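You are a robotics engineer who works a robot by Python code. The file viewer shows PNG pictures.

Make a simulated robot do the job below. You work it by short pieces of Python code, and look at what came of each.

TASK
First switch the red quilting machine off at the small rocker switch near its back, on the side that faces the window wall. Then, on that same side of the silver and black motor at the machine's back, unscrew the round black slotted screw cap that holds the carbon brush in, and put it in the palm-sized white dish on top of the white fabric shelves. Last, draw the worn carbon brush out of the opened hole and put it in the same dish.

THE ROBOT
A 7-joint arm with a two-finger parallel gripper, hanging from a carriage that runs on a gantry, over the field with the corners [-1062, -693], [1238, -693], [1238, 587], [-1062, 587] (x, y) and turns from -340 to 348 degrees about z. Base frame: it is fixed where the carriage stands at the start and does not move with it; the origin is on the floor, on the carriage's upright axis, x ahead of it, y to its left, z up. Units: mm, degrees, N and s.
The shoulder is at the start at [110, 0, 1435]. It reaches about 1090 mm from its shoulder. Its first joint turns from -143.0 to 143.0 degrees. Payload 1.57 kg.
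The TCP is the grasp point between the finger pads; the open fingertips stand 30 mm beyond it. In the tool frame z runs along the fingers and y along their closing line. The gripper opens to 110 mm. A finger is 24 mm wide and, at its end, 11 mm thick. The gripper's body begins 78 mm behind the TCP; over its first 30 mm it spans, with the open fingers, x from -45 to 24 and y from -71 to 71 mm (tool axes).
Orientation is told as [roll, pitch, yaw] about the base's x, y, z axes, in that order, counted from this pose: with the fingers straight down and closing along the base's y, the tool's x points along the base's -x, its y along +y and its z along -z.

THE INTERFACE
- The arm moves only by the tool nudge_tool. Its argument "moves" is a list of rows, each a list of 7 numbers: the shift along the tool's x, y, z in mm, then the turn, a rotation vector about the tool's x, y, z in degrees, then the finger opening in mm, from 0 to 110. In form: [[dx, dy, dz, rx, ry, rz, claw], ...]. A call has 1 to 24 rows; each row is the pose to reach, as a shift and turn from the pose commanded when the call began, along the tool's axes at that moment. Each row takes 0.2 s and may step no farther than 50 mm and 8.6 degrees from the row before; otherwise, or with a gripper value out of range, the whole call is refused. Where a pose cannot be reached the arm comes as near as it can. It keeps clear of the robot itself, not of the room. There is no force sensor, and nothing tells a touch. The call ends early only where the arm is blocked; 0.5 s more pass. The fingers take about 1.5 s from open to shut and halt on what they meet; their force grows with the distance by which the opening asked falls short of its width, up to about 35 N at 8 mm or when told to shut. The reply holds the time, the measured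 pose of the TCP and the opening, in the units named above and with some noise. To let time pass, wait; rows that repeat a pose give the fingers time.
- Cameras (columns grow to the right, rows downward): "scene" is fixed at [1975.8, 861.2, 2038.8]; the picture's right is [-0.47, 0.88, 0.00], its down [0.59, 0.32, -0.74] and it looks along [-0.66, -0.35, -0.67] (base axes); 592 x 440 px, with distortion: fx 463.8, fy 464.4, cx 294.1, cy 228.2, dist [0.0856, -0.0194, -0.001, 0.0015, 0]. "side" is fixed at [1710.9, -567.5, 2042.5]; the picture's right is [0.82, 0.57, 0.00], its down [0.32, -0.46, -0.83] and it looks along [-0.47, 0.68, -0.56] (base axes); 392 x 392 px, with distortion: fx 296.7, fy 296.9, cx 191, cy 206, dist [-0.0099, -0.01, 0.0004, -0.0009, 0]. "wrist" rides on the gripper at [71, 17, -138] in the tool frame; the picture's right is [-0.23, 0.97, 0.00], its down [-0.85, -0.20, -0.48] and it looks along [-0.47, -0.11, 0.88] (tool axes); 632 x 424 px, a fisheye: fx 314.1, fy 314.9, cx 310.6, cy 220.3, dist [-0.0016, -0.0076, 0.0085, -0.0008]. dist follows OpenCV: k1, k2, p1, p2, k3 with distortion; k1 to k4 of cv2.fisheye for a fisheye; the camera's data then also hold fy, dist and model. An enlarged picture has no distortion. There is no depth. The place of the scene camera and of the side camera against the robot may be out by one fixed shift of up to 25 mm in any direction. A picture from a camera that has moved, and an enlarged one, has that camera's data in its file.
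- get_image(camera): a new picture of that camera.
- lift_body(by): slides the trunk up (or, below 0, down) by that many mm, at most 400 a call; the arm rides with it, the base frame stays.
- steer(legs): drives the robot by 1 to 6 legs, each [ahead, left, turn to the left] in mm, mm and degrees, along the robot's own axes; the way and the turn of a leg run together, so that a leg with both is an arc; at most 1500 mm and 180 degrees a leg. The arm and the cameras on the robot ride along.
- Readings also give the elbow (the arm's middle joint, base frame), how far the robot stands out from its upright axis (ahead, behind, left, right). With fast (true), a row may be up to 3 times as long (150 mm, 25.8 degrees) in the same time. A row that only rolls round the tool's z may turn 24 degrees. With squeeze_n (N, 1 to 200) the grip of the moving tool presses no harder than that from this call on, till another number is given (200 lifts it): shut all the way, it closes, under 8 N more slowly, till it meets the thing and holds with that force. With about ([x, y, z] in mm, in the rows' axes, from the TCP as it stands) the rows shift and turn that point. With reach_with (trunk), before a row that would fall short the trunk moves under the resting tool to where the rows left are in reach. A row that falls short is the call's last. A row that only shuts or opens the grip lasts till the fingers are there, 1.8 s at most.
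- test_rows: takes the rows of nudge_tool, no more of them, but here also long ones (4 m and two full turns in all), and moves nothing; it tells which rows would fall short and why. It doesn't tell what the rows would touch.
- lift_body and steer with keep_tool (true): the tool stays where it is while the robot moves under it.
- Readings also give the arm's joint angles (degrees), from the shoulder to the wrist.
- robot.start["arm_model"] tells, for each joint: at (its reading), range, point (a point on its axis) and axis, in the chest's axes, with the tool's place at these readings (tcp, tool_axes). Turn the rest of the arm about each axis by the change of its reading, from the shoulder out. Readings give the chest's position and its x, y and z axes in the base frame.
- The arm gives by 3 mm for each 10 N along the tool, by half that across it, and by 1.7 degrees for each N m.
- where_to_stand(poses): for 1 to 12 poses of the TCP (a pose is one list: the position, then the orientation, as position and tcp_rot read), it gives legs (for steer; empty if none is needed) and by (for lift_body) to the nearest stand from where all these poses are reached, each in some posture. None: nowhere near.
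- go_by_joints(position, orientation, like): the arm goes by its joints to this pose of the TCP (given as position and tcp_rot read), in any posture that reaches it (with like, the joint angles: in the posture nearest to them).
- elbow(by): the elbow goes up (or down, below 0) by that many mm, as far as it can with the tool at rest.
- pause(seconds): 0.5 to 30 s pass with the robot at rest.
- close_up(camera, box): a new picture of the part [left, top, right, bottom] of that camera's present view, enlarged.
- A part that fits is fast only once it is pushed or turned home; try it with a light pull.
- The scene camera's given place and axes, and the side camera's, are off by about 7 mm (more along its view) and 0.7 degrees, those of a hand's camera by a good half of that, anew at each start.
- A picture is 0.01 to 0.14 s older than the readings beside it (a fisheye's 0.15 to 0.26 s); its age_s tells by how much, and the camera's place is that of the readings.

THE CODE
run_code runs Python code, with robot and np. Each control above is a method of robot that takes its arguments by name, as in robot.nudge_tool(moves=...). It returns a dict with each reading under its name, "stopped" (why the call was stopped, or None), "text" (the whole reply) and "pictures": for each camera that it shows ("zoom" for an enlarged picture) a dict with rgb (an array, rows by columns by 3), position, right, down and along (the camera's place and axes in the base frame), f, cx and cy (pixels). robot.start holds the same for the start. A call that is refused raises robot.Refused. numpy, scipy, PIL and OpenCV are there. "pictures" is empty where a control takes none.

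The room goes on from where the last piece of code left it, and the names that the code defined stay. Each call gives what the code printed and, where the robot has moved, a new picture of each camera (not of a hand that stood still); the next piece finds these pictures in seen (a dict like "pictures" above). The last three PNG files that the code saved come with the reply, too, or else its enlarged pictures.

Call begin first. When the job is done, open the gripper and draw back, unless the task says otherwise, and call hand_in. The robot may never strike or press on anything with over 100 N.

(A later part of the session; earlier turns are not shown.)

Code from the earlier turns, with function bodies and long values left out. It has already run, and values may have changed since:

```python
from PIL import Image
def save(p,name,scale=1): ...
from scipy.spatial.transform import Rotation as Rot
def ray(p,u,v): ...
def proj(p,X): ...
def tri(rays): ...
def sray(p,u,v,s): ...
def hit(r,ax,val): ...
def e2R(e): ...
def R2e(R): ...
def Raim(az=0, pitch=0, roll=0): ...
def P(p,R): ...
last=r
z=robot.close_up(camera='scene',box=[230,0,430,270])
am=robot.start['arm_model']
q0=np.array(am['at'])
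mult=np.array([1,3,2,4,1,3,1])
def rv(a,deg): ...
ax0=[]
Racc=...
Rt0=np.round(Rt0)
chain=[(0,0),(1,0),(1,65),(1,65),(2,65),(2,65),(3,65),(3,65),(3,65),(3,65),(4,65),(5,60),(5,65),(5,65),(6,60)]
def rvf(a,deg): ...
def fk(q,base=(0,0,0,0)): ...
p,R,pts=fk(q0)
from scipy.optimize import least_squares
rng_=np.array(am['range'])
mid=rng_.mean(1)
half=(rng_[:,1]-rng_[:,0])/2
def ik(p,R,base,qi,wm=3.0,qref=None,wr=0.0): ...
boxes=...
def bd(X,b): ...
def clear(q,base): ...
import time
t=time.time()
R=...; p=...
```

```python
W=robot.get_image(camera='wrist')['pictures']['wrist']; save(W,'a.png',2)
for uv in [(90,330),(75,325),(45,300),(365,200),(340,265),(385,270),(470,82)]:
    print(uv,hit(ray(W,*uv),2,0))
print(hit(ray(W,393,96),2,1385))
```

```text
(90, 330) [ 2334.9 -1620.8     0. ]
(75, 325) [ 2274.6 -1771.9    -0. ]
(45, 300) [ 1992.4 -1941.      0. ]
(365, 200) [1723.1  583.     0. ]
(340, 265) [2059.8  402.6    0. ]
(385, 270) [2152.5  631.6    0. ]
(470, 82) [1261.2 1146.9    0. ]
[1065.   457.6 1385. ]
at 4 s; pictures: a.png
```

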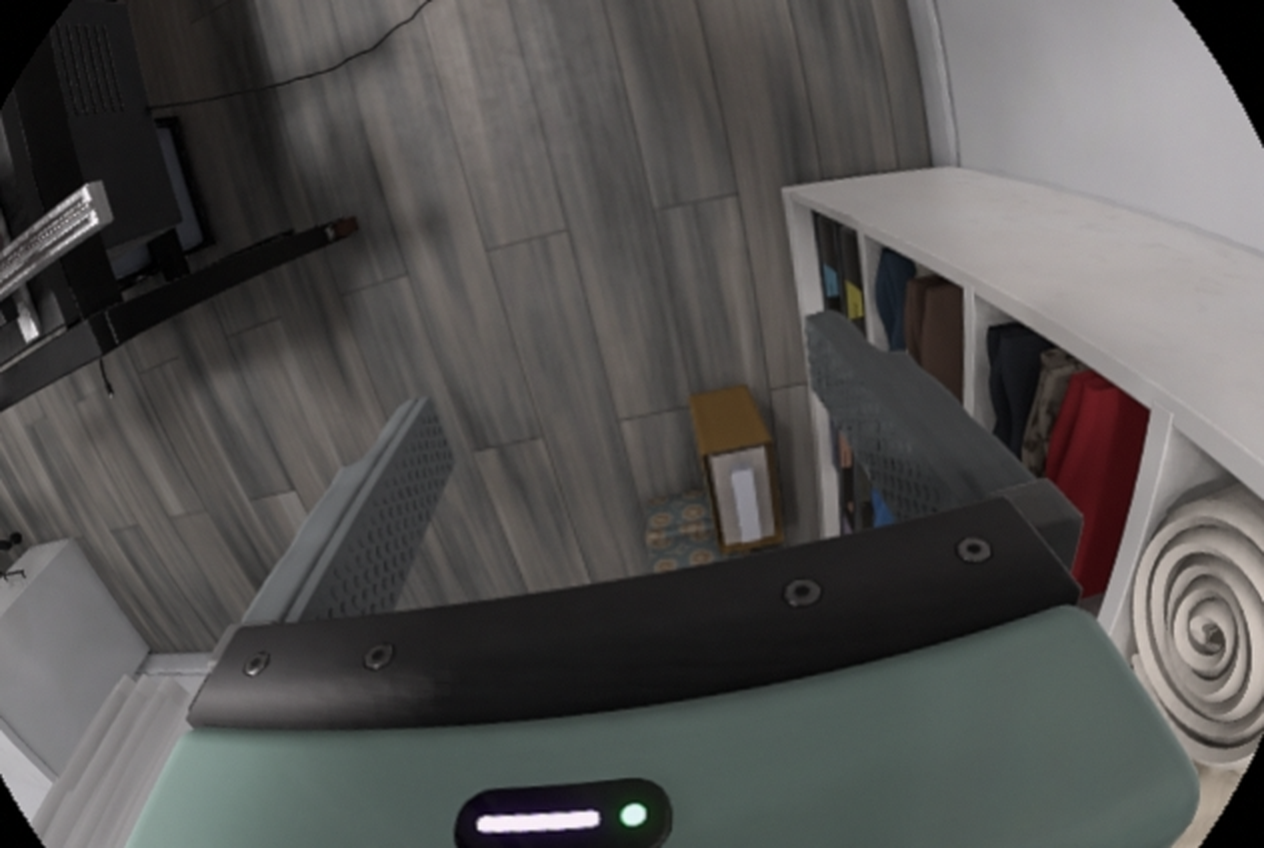

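```python
def upd(r):
    global last
    last=r; return r
def brief(r=None):
    r=r or last
    print('t',r['clock'],'p',r['position'],'rot',r['tcp_rot'],'gap',r['finger_gap'],'q',r['joint angles'],'base',r['robot x, y, heading'],r['chest position'][2],'stopped',r['stopped'])
def base_now(): return (*last['chest position'],last['robot x, y, heading'][2])
def drive_to(x,y,**k):
    bx,by,h=last['robot x, y, heading']; d=rvf([0,0,1],-h)@np.array([x-bx,y-by,0])
    return upd(robot.steer(legs=[[float(d[0]),float(d[1]),0]],**k))
def turn_to(h,**k): return upd(robot.steer(legs=[[0,0,float(h-last['robot x, y, heading'][2])]],**k))
turn_to(-20);brief()
drive_to(850,450);brief()
turn_to(-42);brief()
drive_to(1100,450);brief()
turn_to(-60);brief()
```

```text
t 5.8 p [1142.6, 211.1, 1161.1] rot [0.1, 0.0, -20.5] gap 110.0 q [40.3, 37.2, -31.3, 4.9, 21.9, -39.4, 31.3] base [451.1, 353.7, -20.5] 1349.0 stopped None
t 8.2 p [1543.6, 307.2, 1162.3] rot [0.0, 0.0, -20.4] gap 110.0 q [40.2, 37.3, -31.3, 4.8, 21.8, -39.3, 31.3] base [844.5, 447.4, -20.5] 1350.1 stopped None
t 9.6 p [1440.5, 59.1, 1161.7] rot [0.2, 0.0, -42.0] gap 110.0 q [40.3, 37.2, -31.3, 4.9, 21.9, -39.4, 31.3] base [845.6, 447.2, -42.2] 1348.1 stopped None
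t 11.6 p [1689.2, 63.1, 1162.1] rot [0.0, 0.0, -42.1] gap 110.0 q [40.2, 37.2, -31.3, 4.9, 21.8, -39.3, 31.3] base [1095.6, 450.5, -42.4] 1349.8 stopped None
t 13.1 p [1541.8, -100.4, 1161.7] rot [0.0, 0.0, -59.8] gap 110.0 q [40.3, 37.2, -31.3, 4.9, 21.8, -39.3, 31.3] base [1093.8, 450.0, -59.9] 1349.8 stopped None
at 13 s; pictures: scene, wrist, side
```

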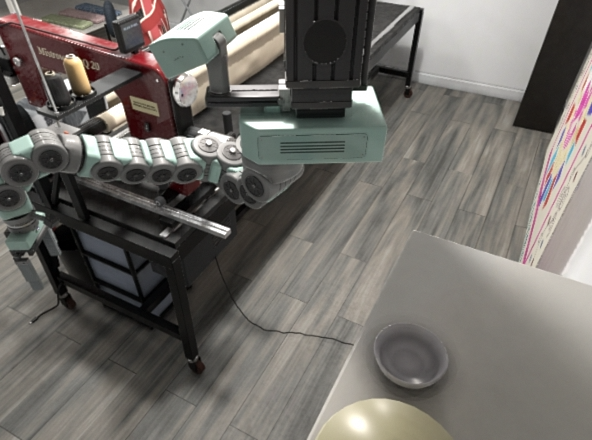

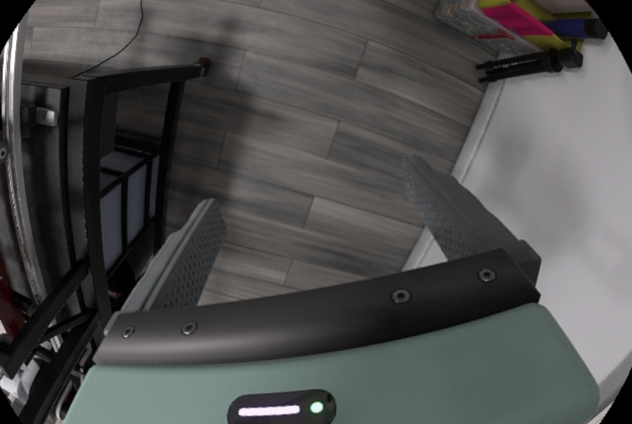

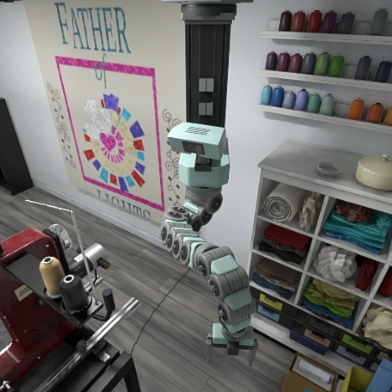

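```python
upd(robot.lift_body(by=-50));brief()
for p,R in [([1250,-50,1180],Raim(20,0)),([1200,-50,1180],Raim(10,0)),([1200,-50,1180],Raim(0,0))]:
    for qi in ([10,10,-16,27,-130,-30,-130],[10,10,-16,27,40,30,50]):
        q,e=ik(np.array(p),R,base_now(),np.array(qi,float)); print(p,q,round(e,1),clear(q,base_now()))
```

```text
t 14.3 p [1542.2, -99.6, 1111.2] rot [0.0, 0.0, -59.8] gap 110.0 q [40.3, 37.1, -31.4, 4.9, 21.4, -39.3, 31.3] base [1093.8, 450.0, -59.9] 1303.3 stopped None
[1250, -50, 1180] [ -12.4   12.4  -15.7   23.6 -136.3  -34.9 -132.6] 0.0 ('handle', 317)
[1250, -50, 1180] [ -8.   12.2 -20.5  23.1  37.6  34.2  50.7] 0.0 ('handle', 317)
[1200, -50, 1180] [  -5.    12.7  -15.6   23.  -137.7  -36.  -132.3] 0.0 ('handle', 267)
[1200, -50, 1180] [ -0.4  12.4 -20.5  22.4  36.4  35.5  51. ] 0.0 ('handle', 267)
[1200, -50, 1180] [   7.9   13.8  -22.5   19.1 -146.8  -39.  -125.8] 8.0 ('handle', 258)
[1200, -50, 1180] [  8.   13.8 -22.7  19.1  33.   39.   54.2] 8.0 ('handle', 258)
at 14 s; pictures: scene, wrist, side
```

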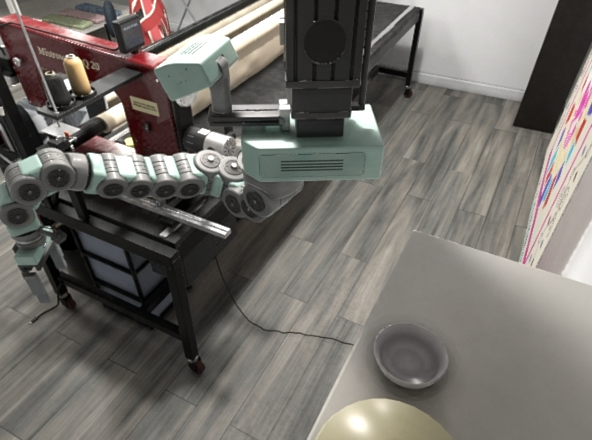

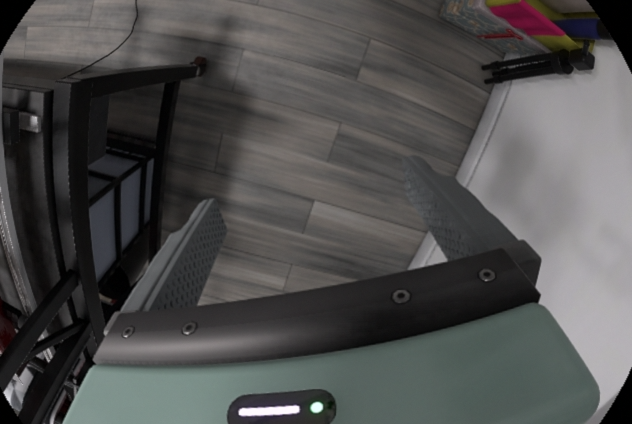

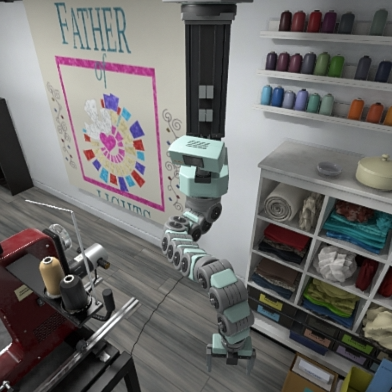

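```python
p=np.array([1280,-20,1190.]);R=Raim(22,0)
q,e=ik(p,R,base_now(),np.array([10,10,-16,27,-130,-30,-130.])); print(q,e)
qa=np.array(last['joint angles'])
for s in np.linspace(0,1,6):
    qq=qa+(q-qa)*s; print(fk(qq,base_now())[0],clear(qq,base_now()))
upd(robot.go_by_joints(position=p.tolist(),orientation=R2e(R),like=q.tolist()));brief()
save(robot.get_image(camera='wrist')['pictures']['wrist'],'a.png',2)
```

```text
[ -18.4   12.7  -15.5   23.7 -139.2  -35.7 -134.5] 0.04146595023100988
[1541.9  -99.8 1113.6] ('handle', 233)
[1578.4 -185.5 1127.5] ('handle', 244)
[1556.1 -241.  1131.1] ('handle', 274)
[1474.5 -239.8 1123.2] ('tray', 303)
[1366.  -164.9 1135.6] ('tray', 311)
[1280.  -20. 1190.] ('shelf', 329)
Traceback (most recent call last):
  File "code13", line 7, in <module>
    upd(robot.go_by_joints(position=p.tolist(),orientation=R2e(R),like=q.tolist()));brief()
        ~~~~~~~~~~~~~~~~~~^^^^^^^^^^^^^^^^^^^^^^^^^^^^^^^^^^^^^^^^^^^^^^^^^^^^^^^^
Refused: it found no way there; nothing moved
at 14 s; pictures: scene, wrist, side
```

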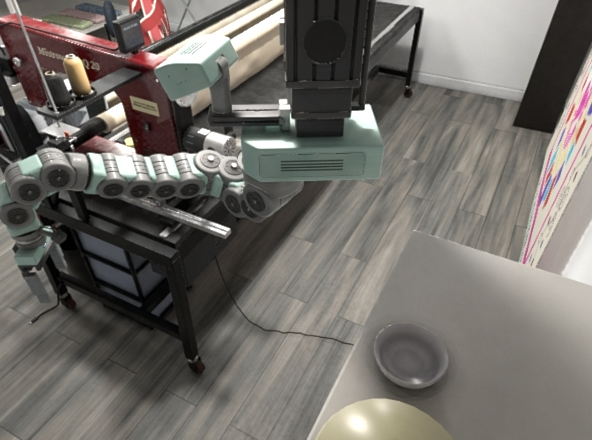

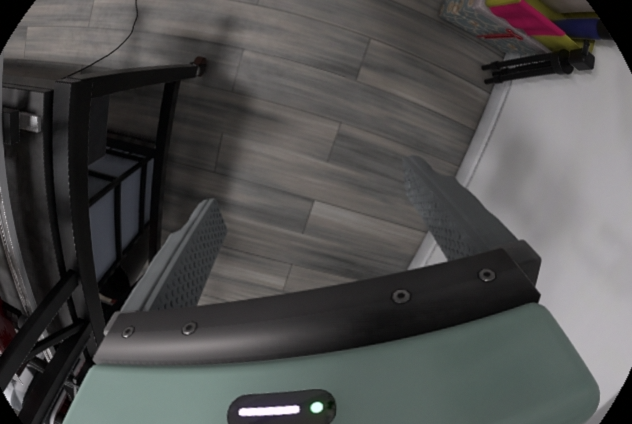

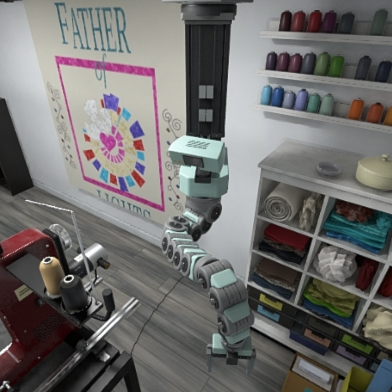

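```python
def goq(qq):
    pp,RR,_=fk(qq,base_now())
    return upd(robot.go_by_joints(position=pp.tolist(),orientation=R2e(RR),like=[float(a) for a in qq]))
for s in (0.35,0.7,1):
    goq(qa+(q-qa)*s);brief()
save(robot.get_image(camera='wrist')['pictures']['wrist'],'a.png',2)
```

```text
t 16.5 p [1567.5, -231.4, 1133.0] rot [-29.8, -9.3, -19.2] gap 110.0 q [20.2, 30.0, -25.5, 10.9, -31.2, -38.5, -25.7] base [1093.8, 450.0, -60.0] 1281.8 stopped None
t 18.5 p [1420.1, -213.4, 1104.1] rot [-48.6, 35.5, -12.0] gap 110.0 q [0.8, 20.0, -21.5, 17.9, -92.1, -36.7, -84.7] base [1093.8, 450.0, -59.9] 1282.2 stopped None
Traceback (most recent call last):
  File "code14", line 6, in <module>
    goq(qa+(q-qa)*s);brief()
    ~~~^^^^^^^^^^^^^
  File "code14", line 4, in goq
    return upd(robot.go_by_joints(position=pp.tolist(),orientation=R2e(RR),like=[float(a) for a in qq]))
               ~~~~~~~~~~~~~~~~~~^^^^^^^^^^^^^^^^^^^^^^^^^^^^^^^^^^^^^^^^^^^^^^^^^^^^^^^^^^^^^^^^^^^^^^
Refused: it found no way there; nothing moved
at 19 s; pictures: scene, wrist, side
```

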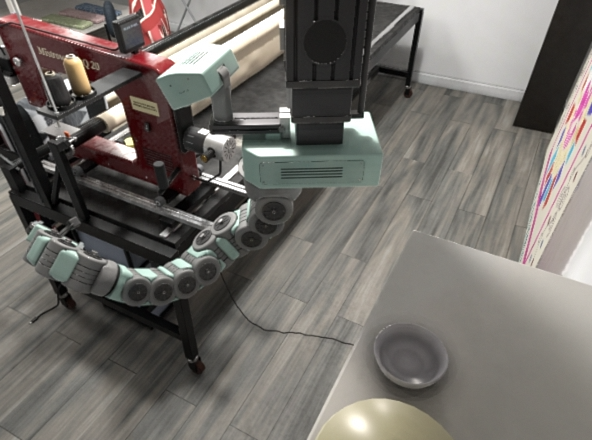

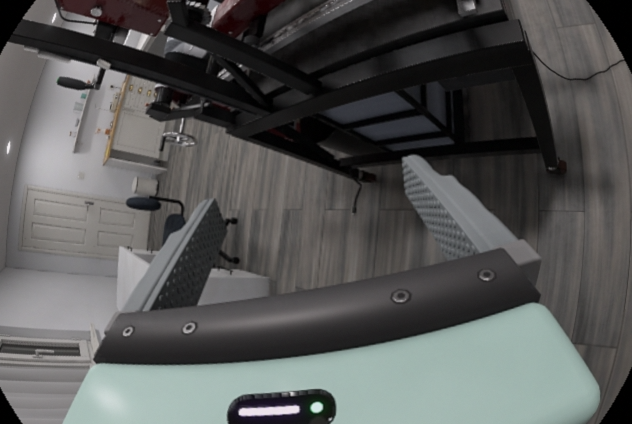

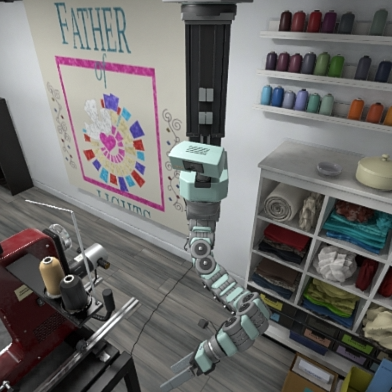

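```python
def cur(): return np.array(last['position'],float),e2R(last['tcp_rot'])
def mkrows(p,R,g,step=30,astep=6,p0=None,Rc=None):
    if p0 is None: p0,Rc=cur()
    d=Rc.T@(np.array(p,float)-p0); w=Rot.from_matrix(Rc.T@R).as_rotvec(degrees=True)
    n=int(max(1,np.ceil(np.linalg.norm(d)/step),np.ceil(np.linalg.norm(w)/astep)))
    return [[*map(float,d*k/n),*map(float,w*k/n),float(g)] for k in range(1,n+1)]
print(R2e(R),np.abs(e2R(R2e(R))-R).max())
rows=mkrows(p,R,110); print(len(rows))
print(robot.test_rows(moves=rows)['text'])
```

```text
[-21.999999999999996, 90.0, 0.0] 1.1102230246251565e-16
10
every row is in reach
at 19 s; pictures: scene, wrist, side
```

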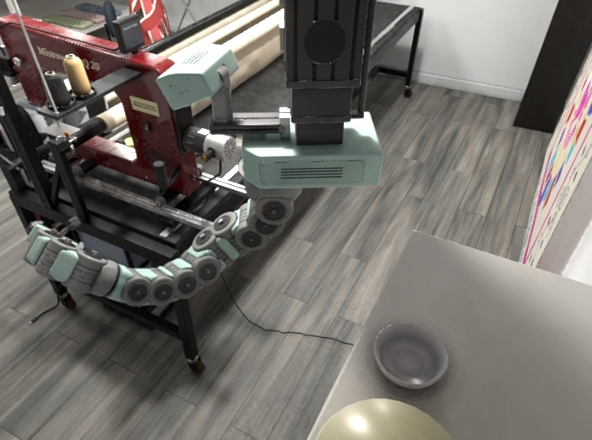

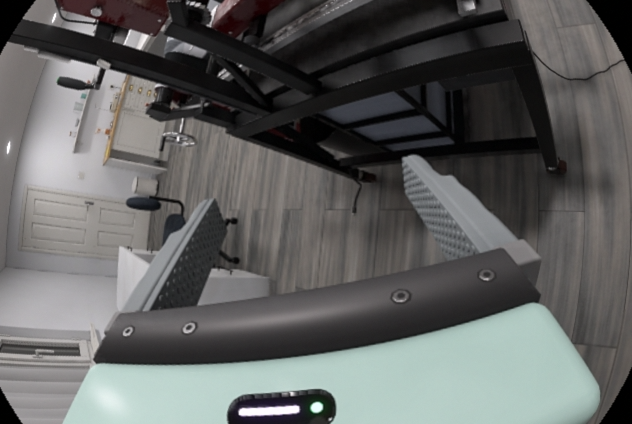

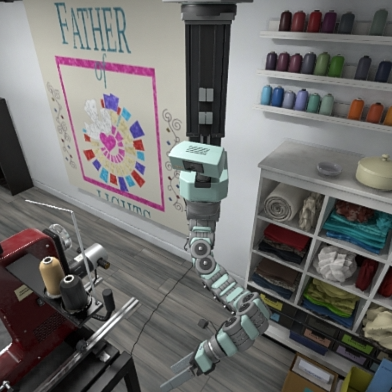

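```python
G=110
def move(p,R=None,g=None,step=30,astep=6,quiet=False,**k):
    global G
    if R is None: R=cur()[1]
    if g is not None: G=g
    for it in range(4):
        rows=mkrows(p,R,G,step,astep); n=len(rows)
        r=upd(robot.nudge_tool(moves=rows[:24],**k))
        if r['stopped'] or n<=24: break
    pc,Rc=cur()
    if not quiet or r['stopped']:
        brief(); print('  err',pc-p,Rot.from_matrix(Rc@R.T).as_rotvec(degrees=True))
        if r['stopped']: print(r['text'])
    return r
def wrist(name=None,s=2):
    W=robot.get_image(camera='wrist')['pictures']['wrist']
    if name: save(W,name,s)
    return W
r=move(p,R,110); print(r['text']); print(list(r['pictures']))
W1=wrist('a.png')
```

```text
t 21.0 p [1280.2, -19.7, 1188.1] rot [-8.9, 89.6, 12.7] gap 110.0 q [-17.7, 13.5, -16.3, 23.8, -141.1, -35.3, -136.7] base [1093.8, 450.0, -59.9] 1282.2 stopped None
  err [ 0.2  0.3 -1.9] [ 0.1 -0.4 -0.4]
clock: 21.0
position: [1280.2, -19.7, 1188.1]
tcp_rot: [-8.9, 89.6, 12.7]
finger_gap: 110.0
joint angles: [-17.7, 13.5, -16.3, 23.8, -141.1, -35.3, -136.7]
elbow: [1479.5, 220.7, 1027.7]
joints allow a turn about the tool's z of: [310.0, -50.0]
trunk travel left (down, up): [-461.0, 134.0]
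robot x, y, heading: [1093.8, 450.0, -59.9]
stands out: [600.0, 140.0, 301.0, 119.0]
chest position: [1094.9, 451.4, 1282.2]
chest axes: [[0.5008, -0.8656, 0.0], [0.8656, 0.5008, 0.0], [0.0, 0.0, 1.0]]
[]
at 21 s; pictures: scene, wrist, side, a.png
```

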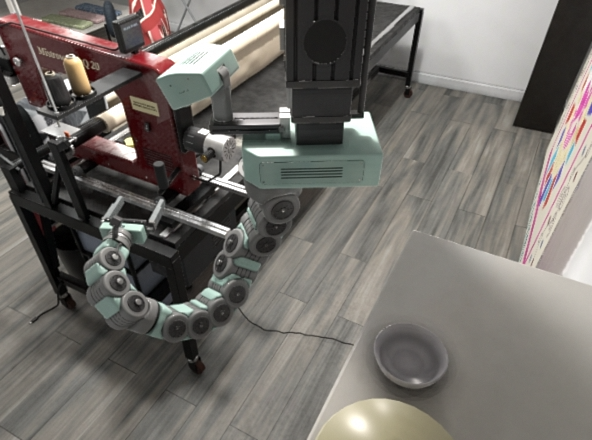

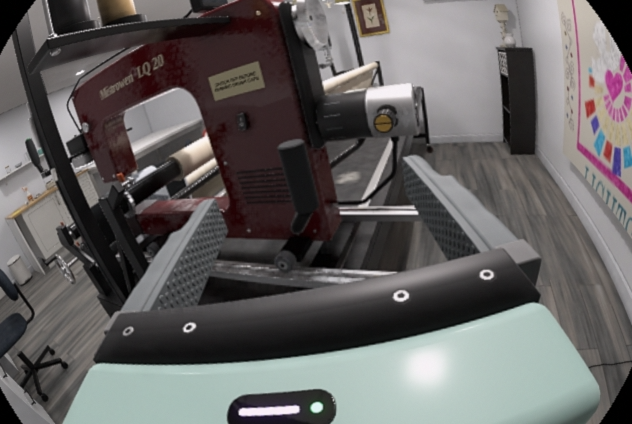

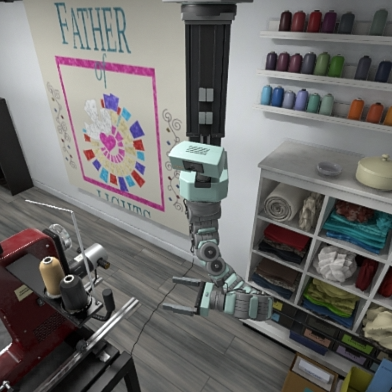

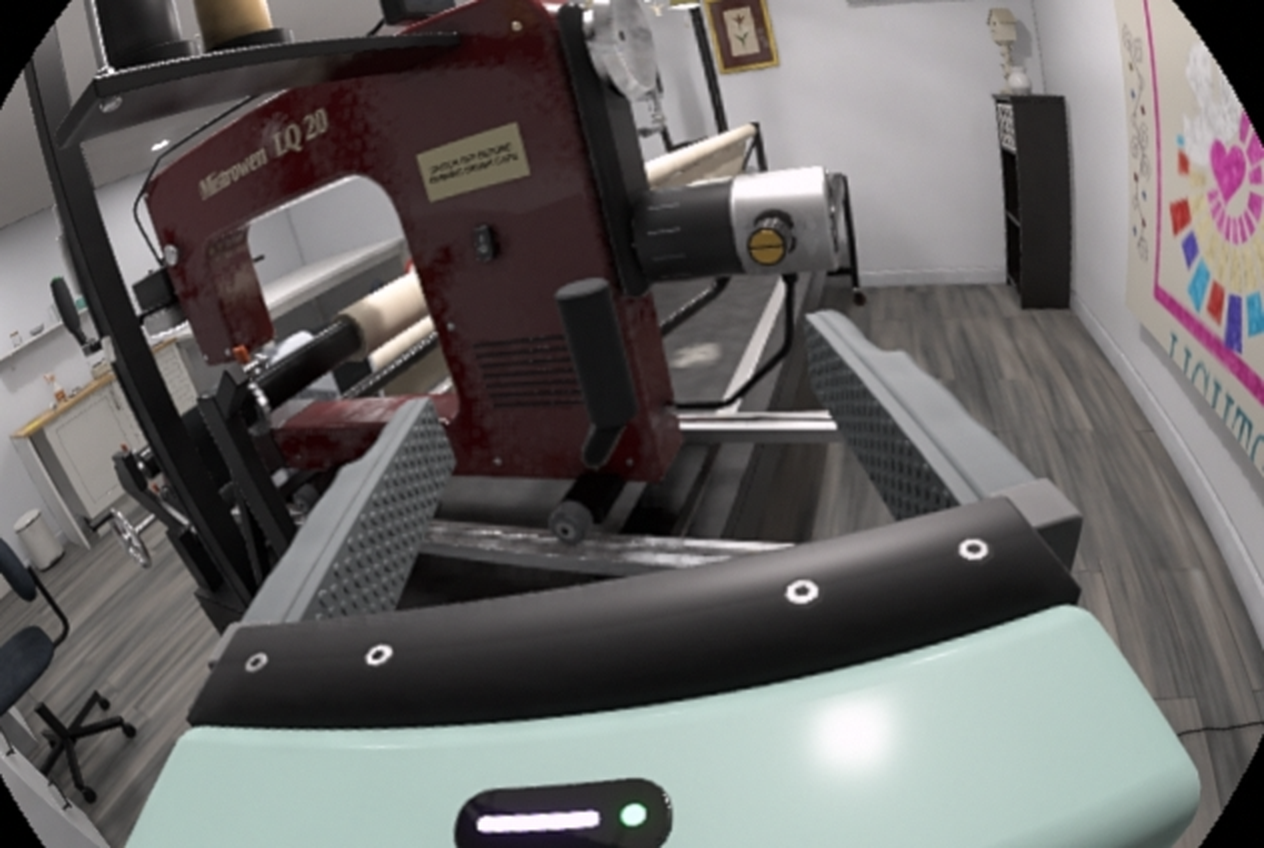

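```python
VIEWS={}
def zoomat(X,half=50,cam='wrist',name=None,s=1,W=None):
    W=W or robot.get_image(camera=cam)['pictures'][cam]
    u,v=proj(W,X); H,Wd=W['rgb'].shape[:2]; hv=half*H/Wd
    u=np.clip(u,half,Wd-half); v=np.clip(v,hv,H-hv)
    z=robot.close_up(camera=cam,box=[int(u-half),int(v-hv),int(u+half),int(v+hv)])['pictures']['zoom']
    z['tcp']=cur()
    if name: save(z,name,s)
    return z
def montage(zs,name,cols=2):
    ims=[np.asarray(z['rgb']).astype(np.uint8) for z in zs]
    h=max(i.shape[0] for i in ims); w=max(i.shape[1] for i in ims); rws=-(-len(ims)//cols)
    M=np.zeros((h*rws,w*cols,3),np.uint8)
    for k,i in enumerate(ims): M[(k//cols)*h:(k//cols)*h+i.shape[0],(k%cols)*w:(k%cols)*w+i.shape[1]]=i
    Image.fromarray(M).save(name); return w,h
SW=np.array([905,-313,1180.]);CAP=np.array([937,-43,1150.]);HT=np.array([1048,-143,1163.])
def view(tag):
    W=wrist(); zs=[zoomat(X,52,W=W) for X in (SW,CAP,HT)]
    W['tcp']=cur(); VIEWS[tag]=zs+[W]; print(montage(zs+[W],tag+'.png'))
view('v1')
move([1130,-230,1215],Raim(15,0)); view('v2')
```

```text
(632, 632)
t 24.0 p [1130.9, -230.1, 1216.5] rot [-168.0, 89.8, -152.7] gap 110.0 q [11.4, 18.9, -11.2, 17.7, -113.7, -33.3, -129.2] base [1093.8, 450.0, -59.9] 1282.1 stopped None
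  err [ 0.9 -0.1  1.5] [-0.1  0.2  0.3]
(632, 632)
at 24 s; pictures: scene, wrist, side, v1.png, v2.png
```

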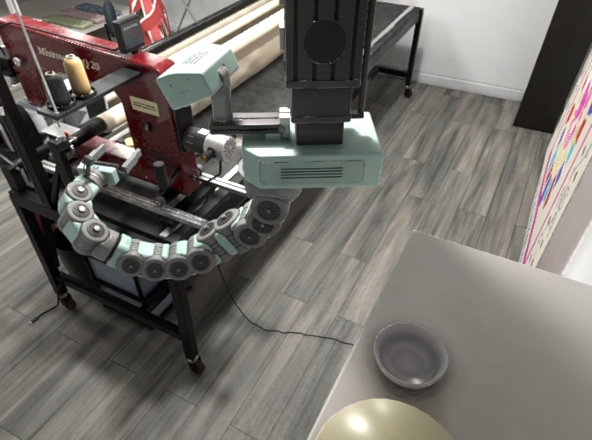

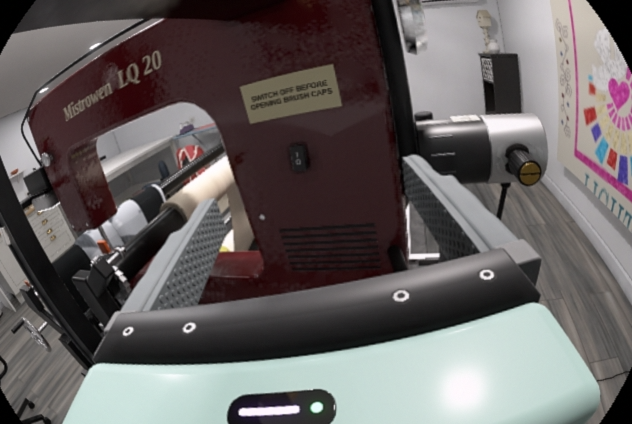

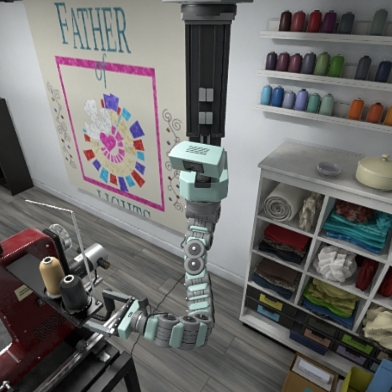

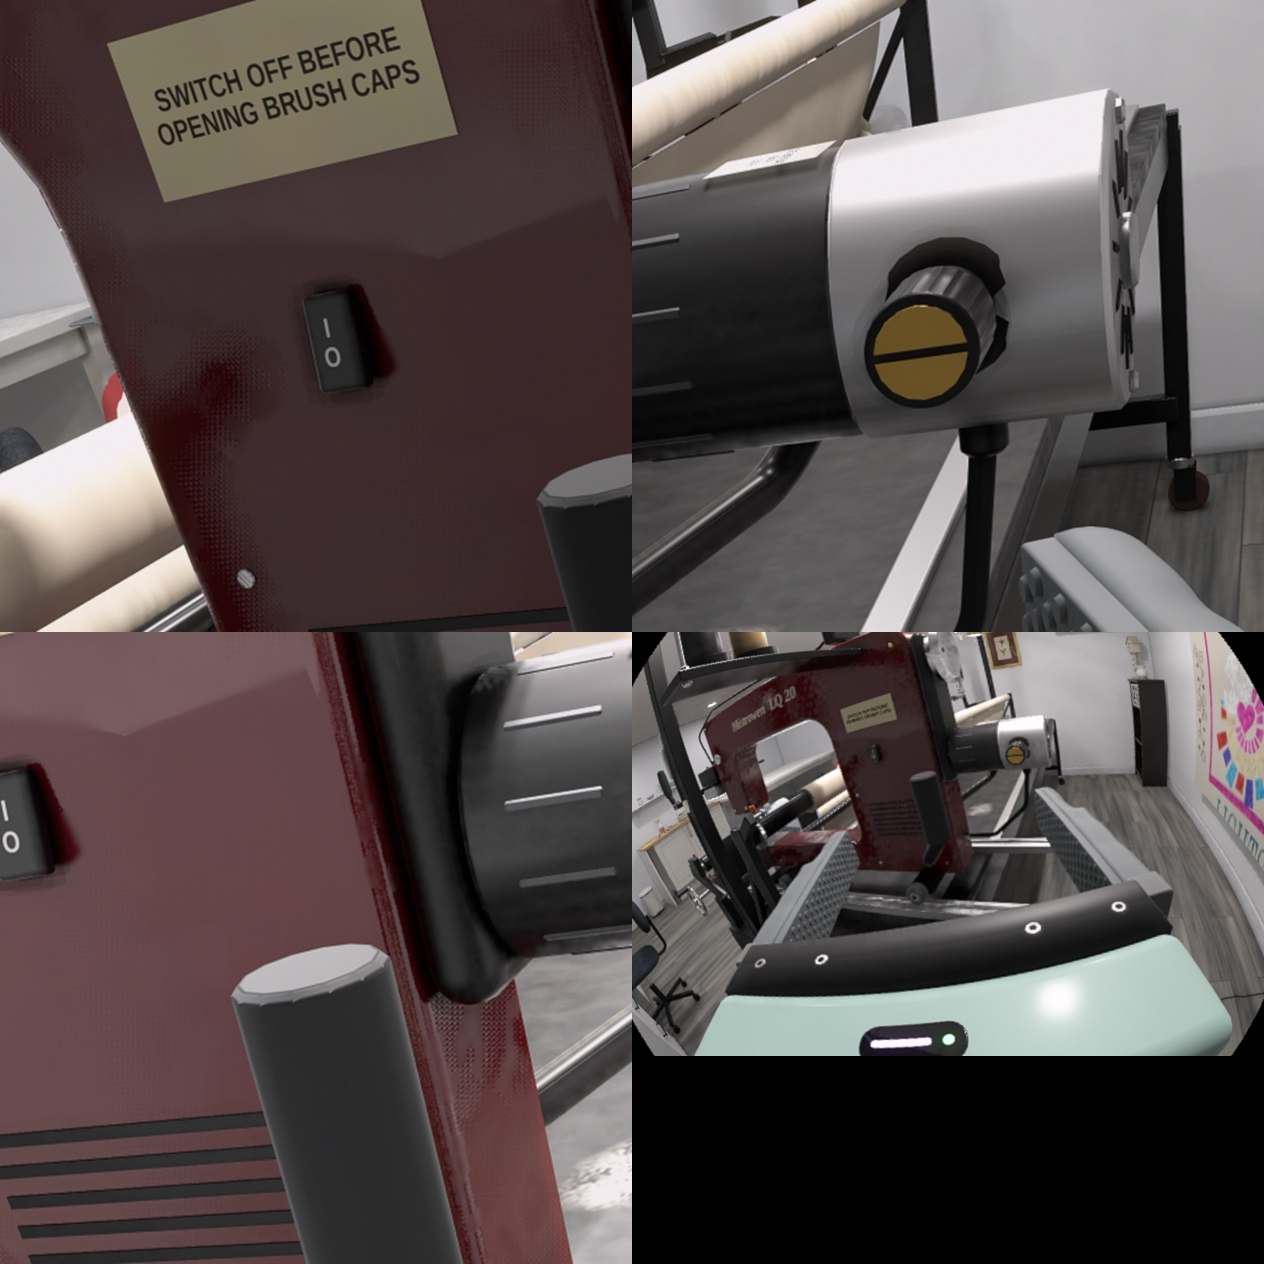

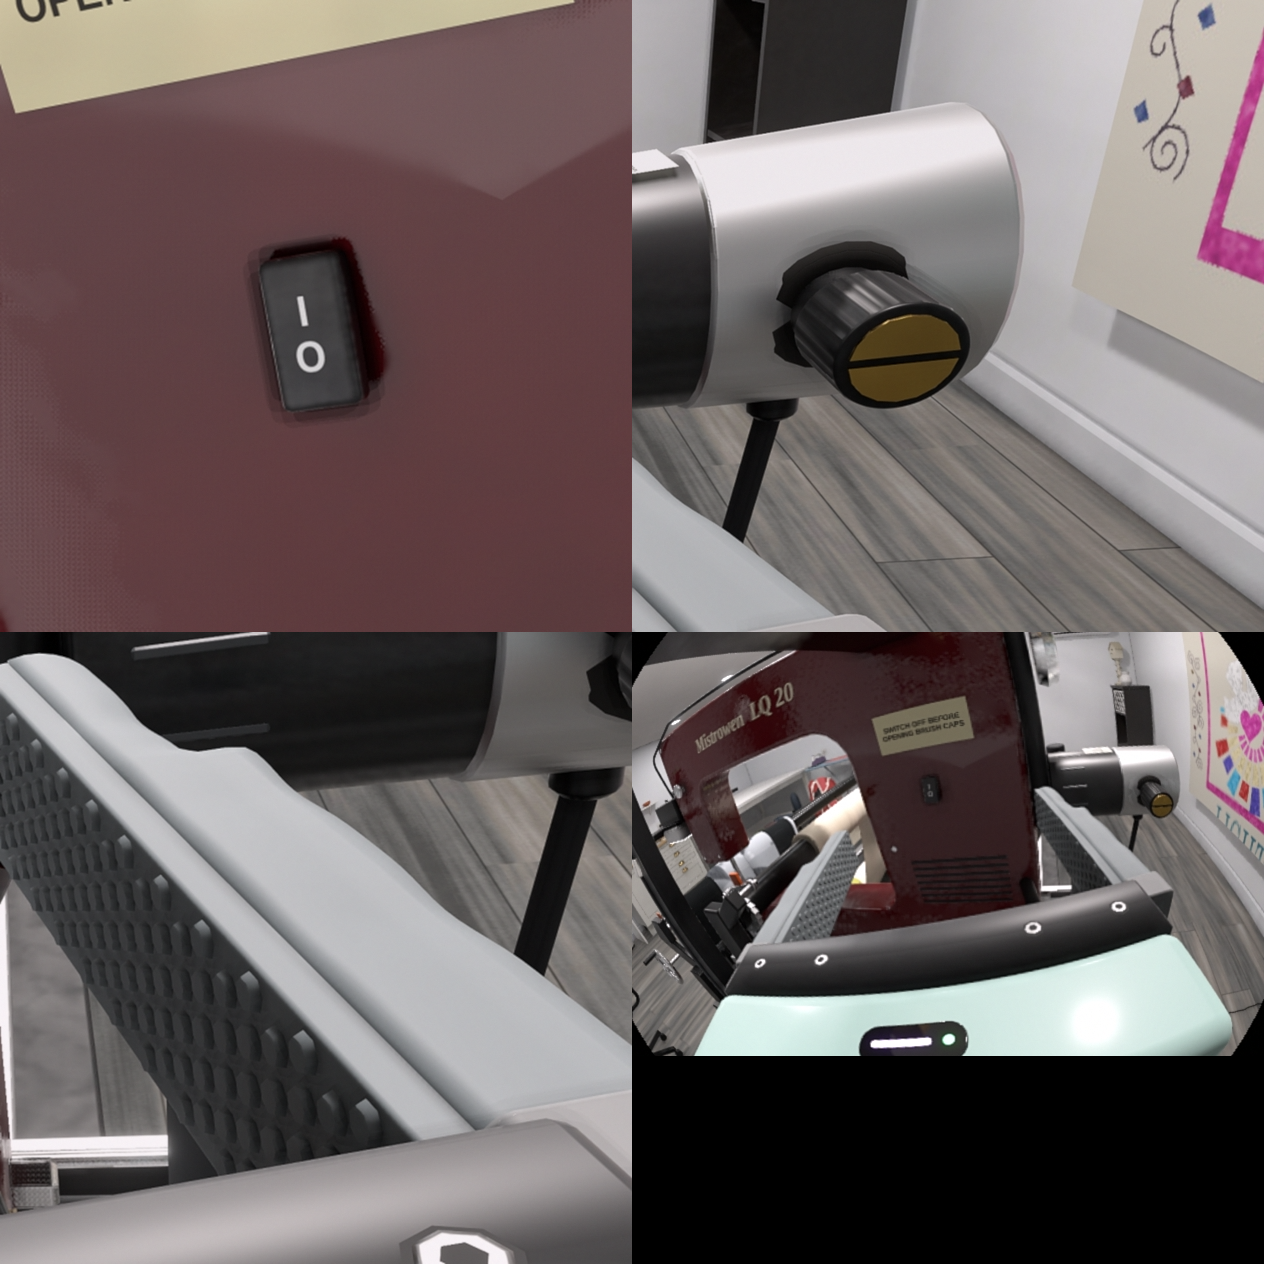

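```python
move([1140,-120,1215],Raim(10,0,-85)); view('v3')
move([1140,-100,1180],Raim(10,0,-170)); view('v4')
move([1140,-10,1170],Raim(5,0,-85)); view('v5')
```

```text
t 27.8 p [1139.6, -120.7, 1214.8] rot [-90.0, 4.9, -80.4] gap 110.0 q [-3.5, 15.8, -4.5, 22.8, -117.4, -35.2, -56.0] base [1093.8, 450.0, -59.9] 1282.1 stopped None
  err [-0.4 -0.7 -0.2] [-0.1 -0.  -0.4]
(632, 632)
t 31.2 p [1142.0, -96.6, 1179.6] rot [-90.3, -79.6, -79.3] gap 110.0 q [-6.8, 13.5, -3.2, 24.3, -116.6, -35.5, 29.0] base [1093.8, 450.0, -59.9] 1281.5 stopped None
  err [ 2.   3.4 -0.4] [0.4 0.1 0.4]
(632, 632)
t 34.5 p [1139.1, -11.2, 1170.5] rot [-90.3, 4.7, -85.4] gap 110.0 q [-4.1, 11.2, -14.8, 26.5, -140.7, -34.0, -53.1] base [1093.8, 450.0, -59.9] 1281.7 stopped None
  err [-0.9 -1.2  0.5] [-0.3  0.3 -0.4]
(632, 632)
at 35 s; pictures: scene, wrist, side, v3.png, v4.png, v5.png
```

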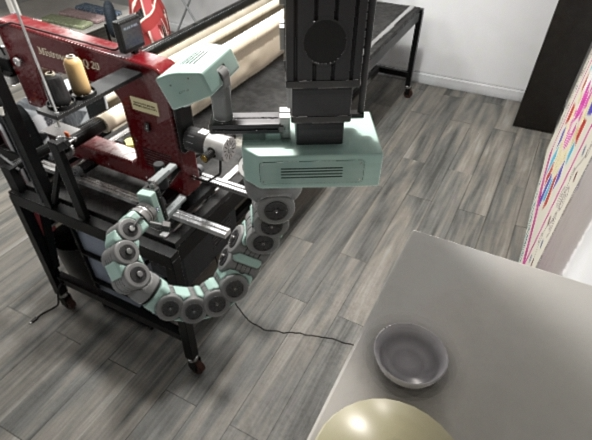

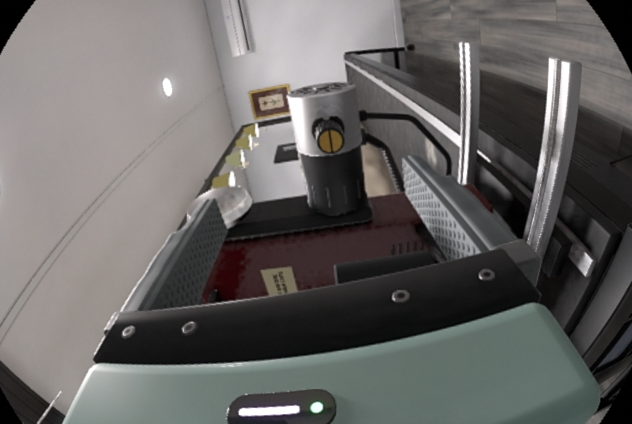

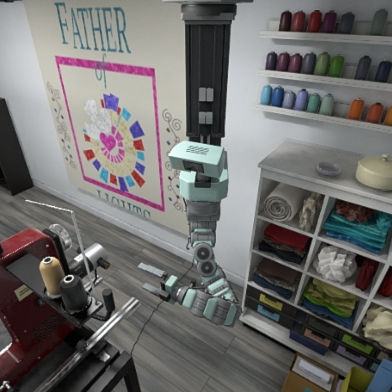

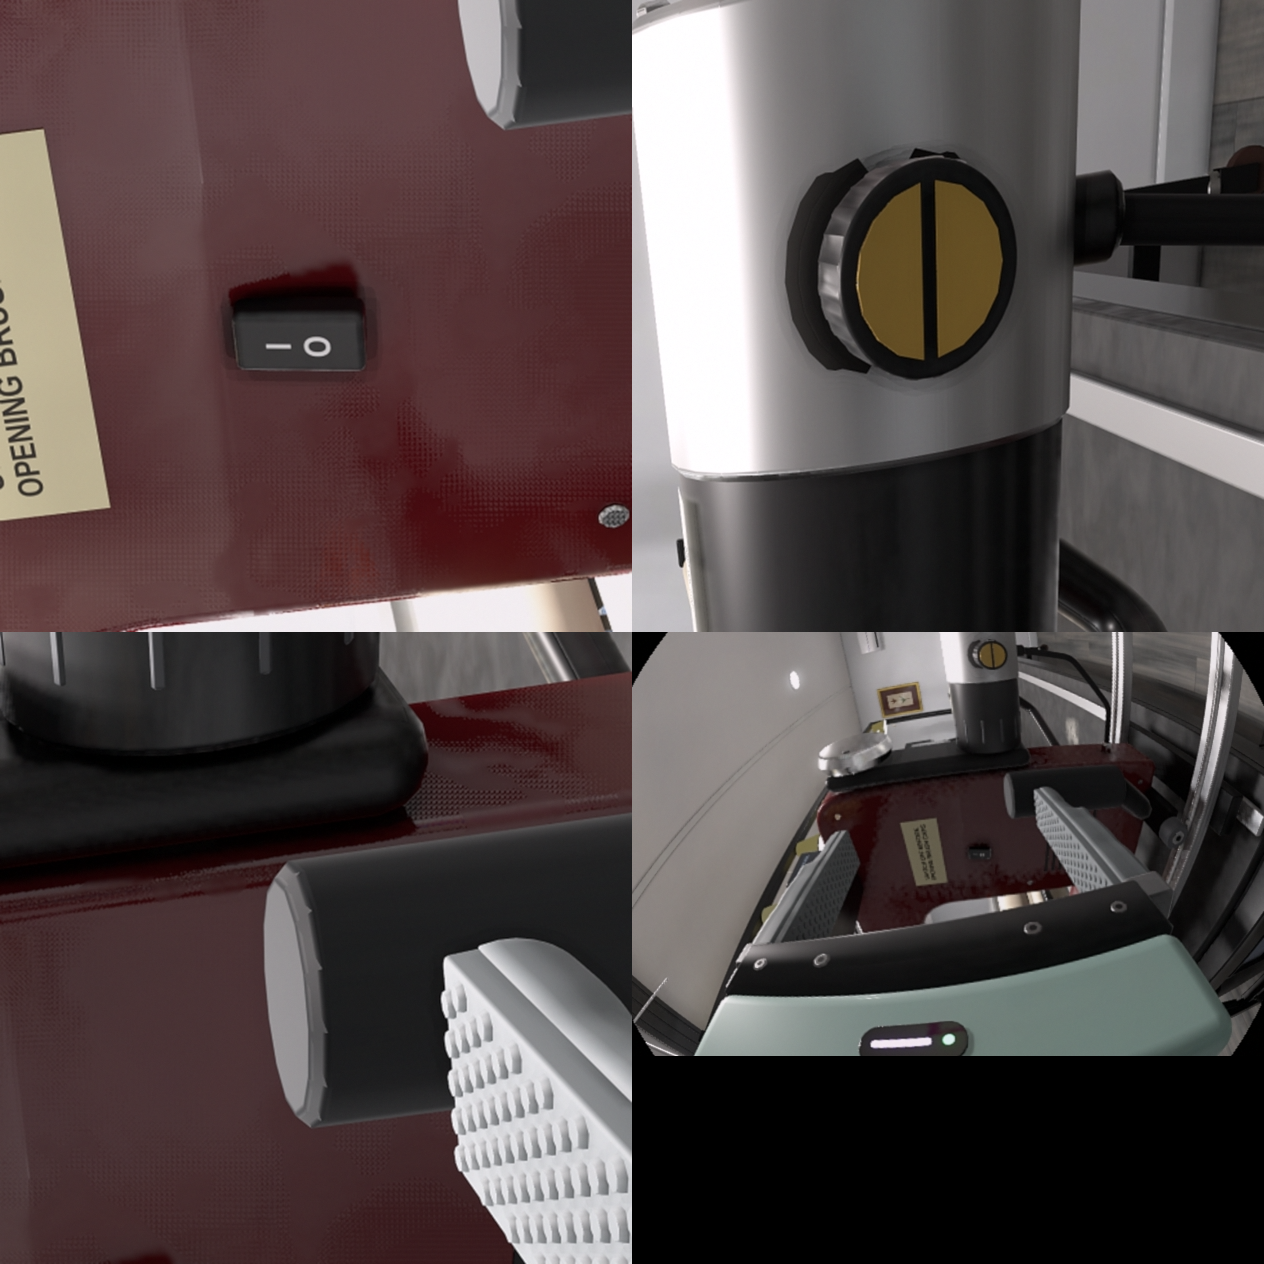

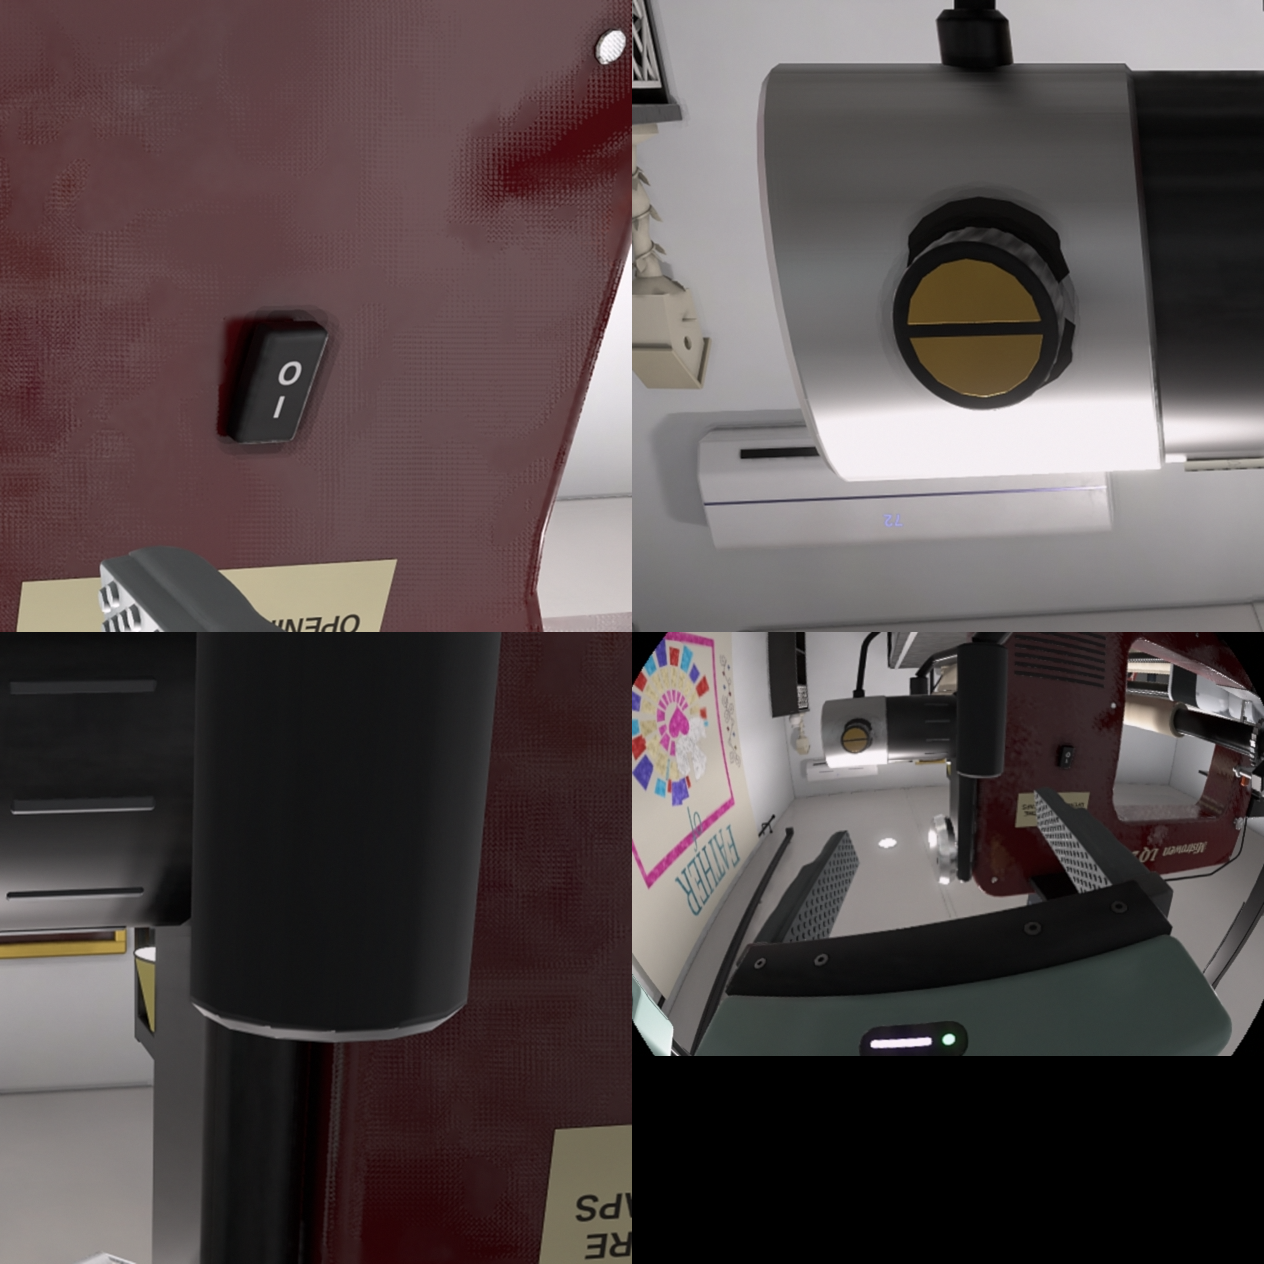

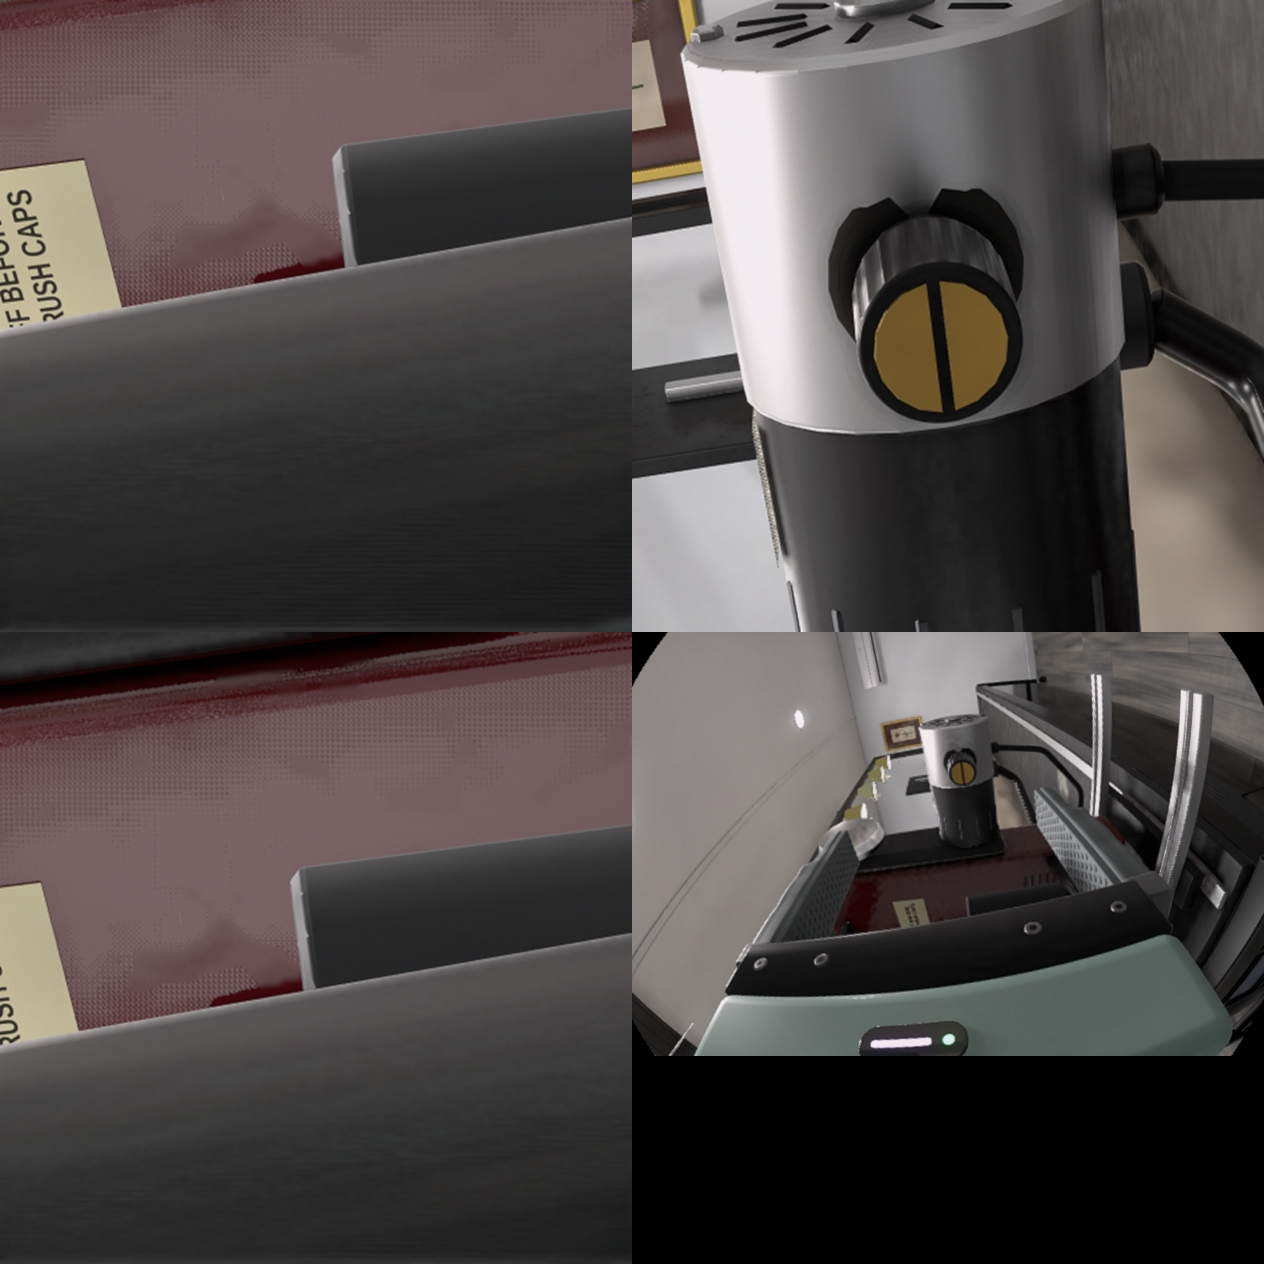

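```python
obs=[('v1',0,'O',332,357),('v1',0,'I',326,328),('v1',0,'bl',163,201),('v1',0,'br',457,134),('v1',0,'sc',246,578),('v1',1,'cap',288,352),('v1',2,'ht',311,340),
('v2',0,'O',310,356),('v2',0,'I',302,311),('v2',0,'bl',16,112),('v2',0,'br',574,3),('v2',1,'cap',272,359),
('v3',0,'O',317,346),('v3',0,'I',278,346),('v3',0,'bl',110,508),('v3',0,'br',44,129),('v3',0,'sc',613,516),('v3',1,'cap',297,270),('v3',2,'ht',291,363),
('v4',0,'O',290,373),('v4',0,'I',278,407),('v4',0,'bl',397,560),('v4',0,'br',22,582),('v4',0,'sc',610,46),('v4',1,'cap',343,329),
('v5',0,'br',85,159),('v5',1,'cap',310,346)]
CAL=np.zeros(6)
def corr(z,c=None):
    c=CAL if c is None else c
    Rt=z['tcp'][1]; D=Rot.from_rotvec(Rt@np.radians(c[3:])).as_matrix()
    y=dict(z); y['position']=z['position']+Rt@c[:3]
    for k in ('right','down','along'): y[k]=D@z[k]
    return y
def bundle(obs,prior=(4,0.4)):
    names=sorted({o[2] for o in obs})
    X0=np.array([tri([ray(VIEWS[o[0]][o[1]],o[3],o[4]) for o in obs if o[2]==n])[0] for n in names])
    def f(x):
        c=x[:6];X=x[6:].reshape(-1,3);res=[c[:3]/prior[0],c[3:]/prior[1]]
        for v,i,n,u,w in obs:
            o,d=ray(corr(VIEWS[v][i],c),u,w); res.append(np.cross(X[names.index(n)]-o,d)/0.7)
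        return np.concatenate(res)
    s=least_squares(f,np.r_[np.zeros(6),X0.ravel()])
    cov=np.linalg.inv(s.jac.T@s.jac); sd=np.sqrt(np.diag(cov))
    print('cal',np.round(s.x[:6],2).tolist(),'sd',np.round(sd[:6],2).tolist()); print('res',np.linalg.norm(s.fun[6:].reshape(-1,3),axis=1)*.7)
    X=s.x[6:].reshape(-1,3)
    for k,n in enumerate(names): print(n,X[k],'raw',X0[k],'sd',sd[6+3*k:9+3*k])
    return s.x[:6],dict(zip(names,X))
CAL,PT=bundle(obs)
```

```text
cal [2.97, 5.88, -5.8, 0.58, -0.13, 0.32] sd [0.9, 1.14, 2.26, 0.12, 0.11, 0.19]
res [0.7 0.6 0.3 0.7 0.6 1.5 0.4 1.4 1.5 2.5 0.9 2.5 1.6 1.4 2.  0.4 2.7 0.3 0.4 1.7 1.7 3.1 2.  2.4 4.1 2.1 1.8]
I [ 924.4 -306.4 1190.3] raw [ 923.3 -305.5 1190.1] sd [2.8 1.3 0.5]
O [ 926.2 -306.7 1181.2] raw [ 925.  -305.9 1181.1] sd [2.8 1.3 0.5]
bl [ 920.3 -356.2 1238.8] raw [ 919.9 -354.3 1237.7] sd [2.9 1.6 0.6]
br [ 911.9 -243.6 1236.1] raw [ 909.3 -244.2 1235.6] sd [2.8 1.  0.4]
cap [ 945.   -41.5 1147.8] raw [ 944.   -43.5 1149.1] sd [2.4 0.6 0.5]
ht [1033.1 -155.  1158. ] raw [1080.6 -129.1 1170.5] sd [10.5  5.8  2.5]
sc [ 932.1 -371.9 1110.2] raw [ 935.4 -364.9 1111.6] sd [3.8 2.9 1. ]
at 35 s; pictures: none, as the robot has not moved
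```

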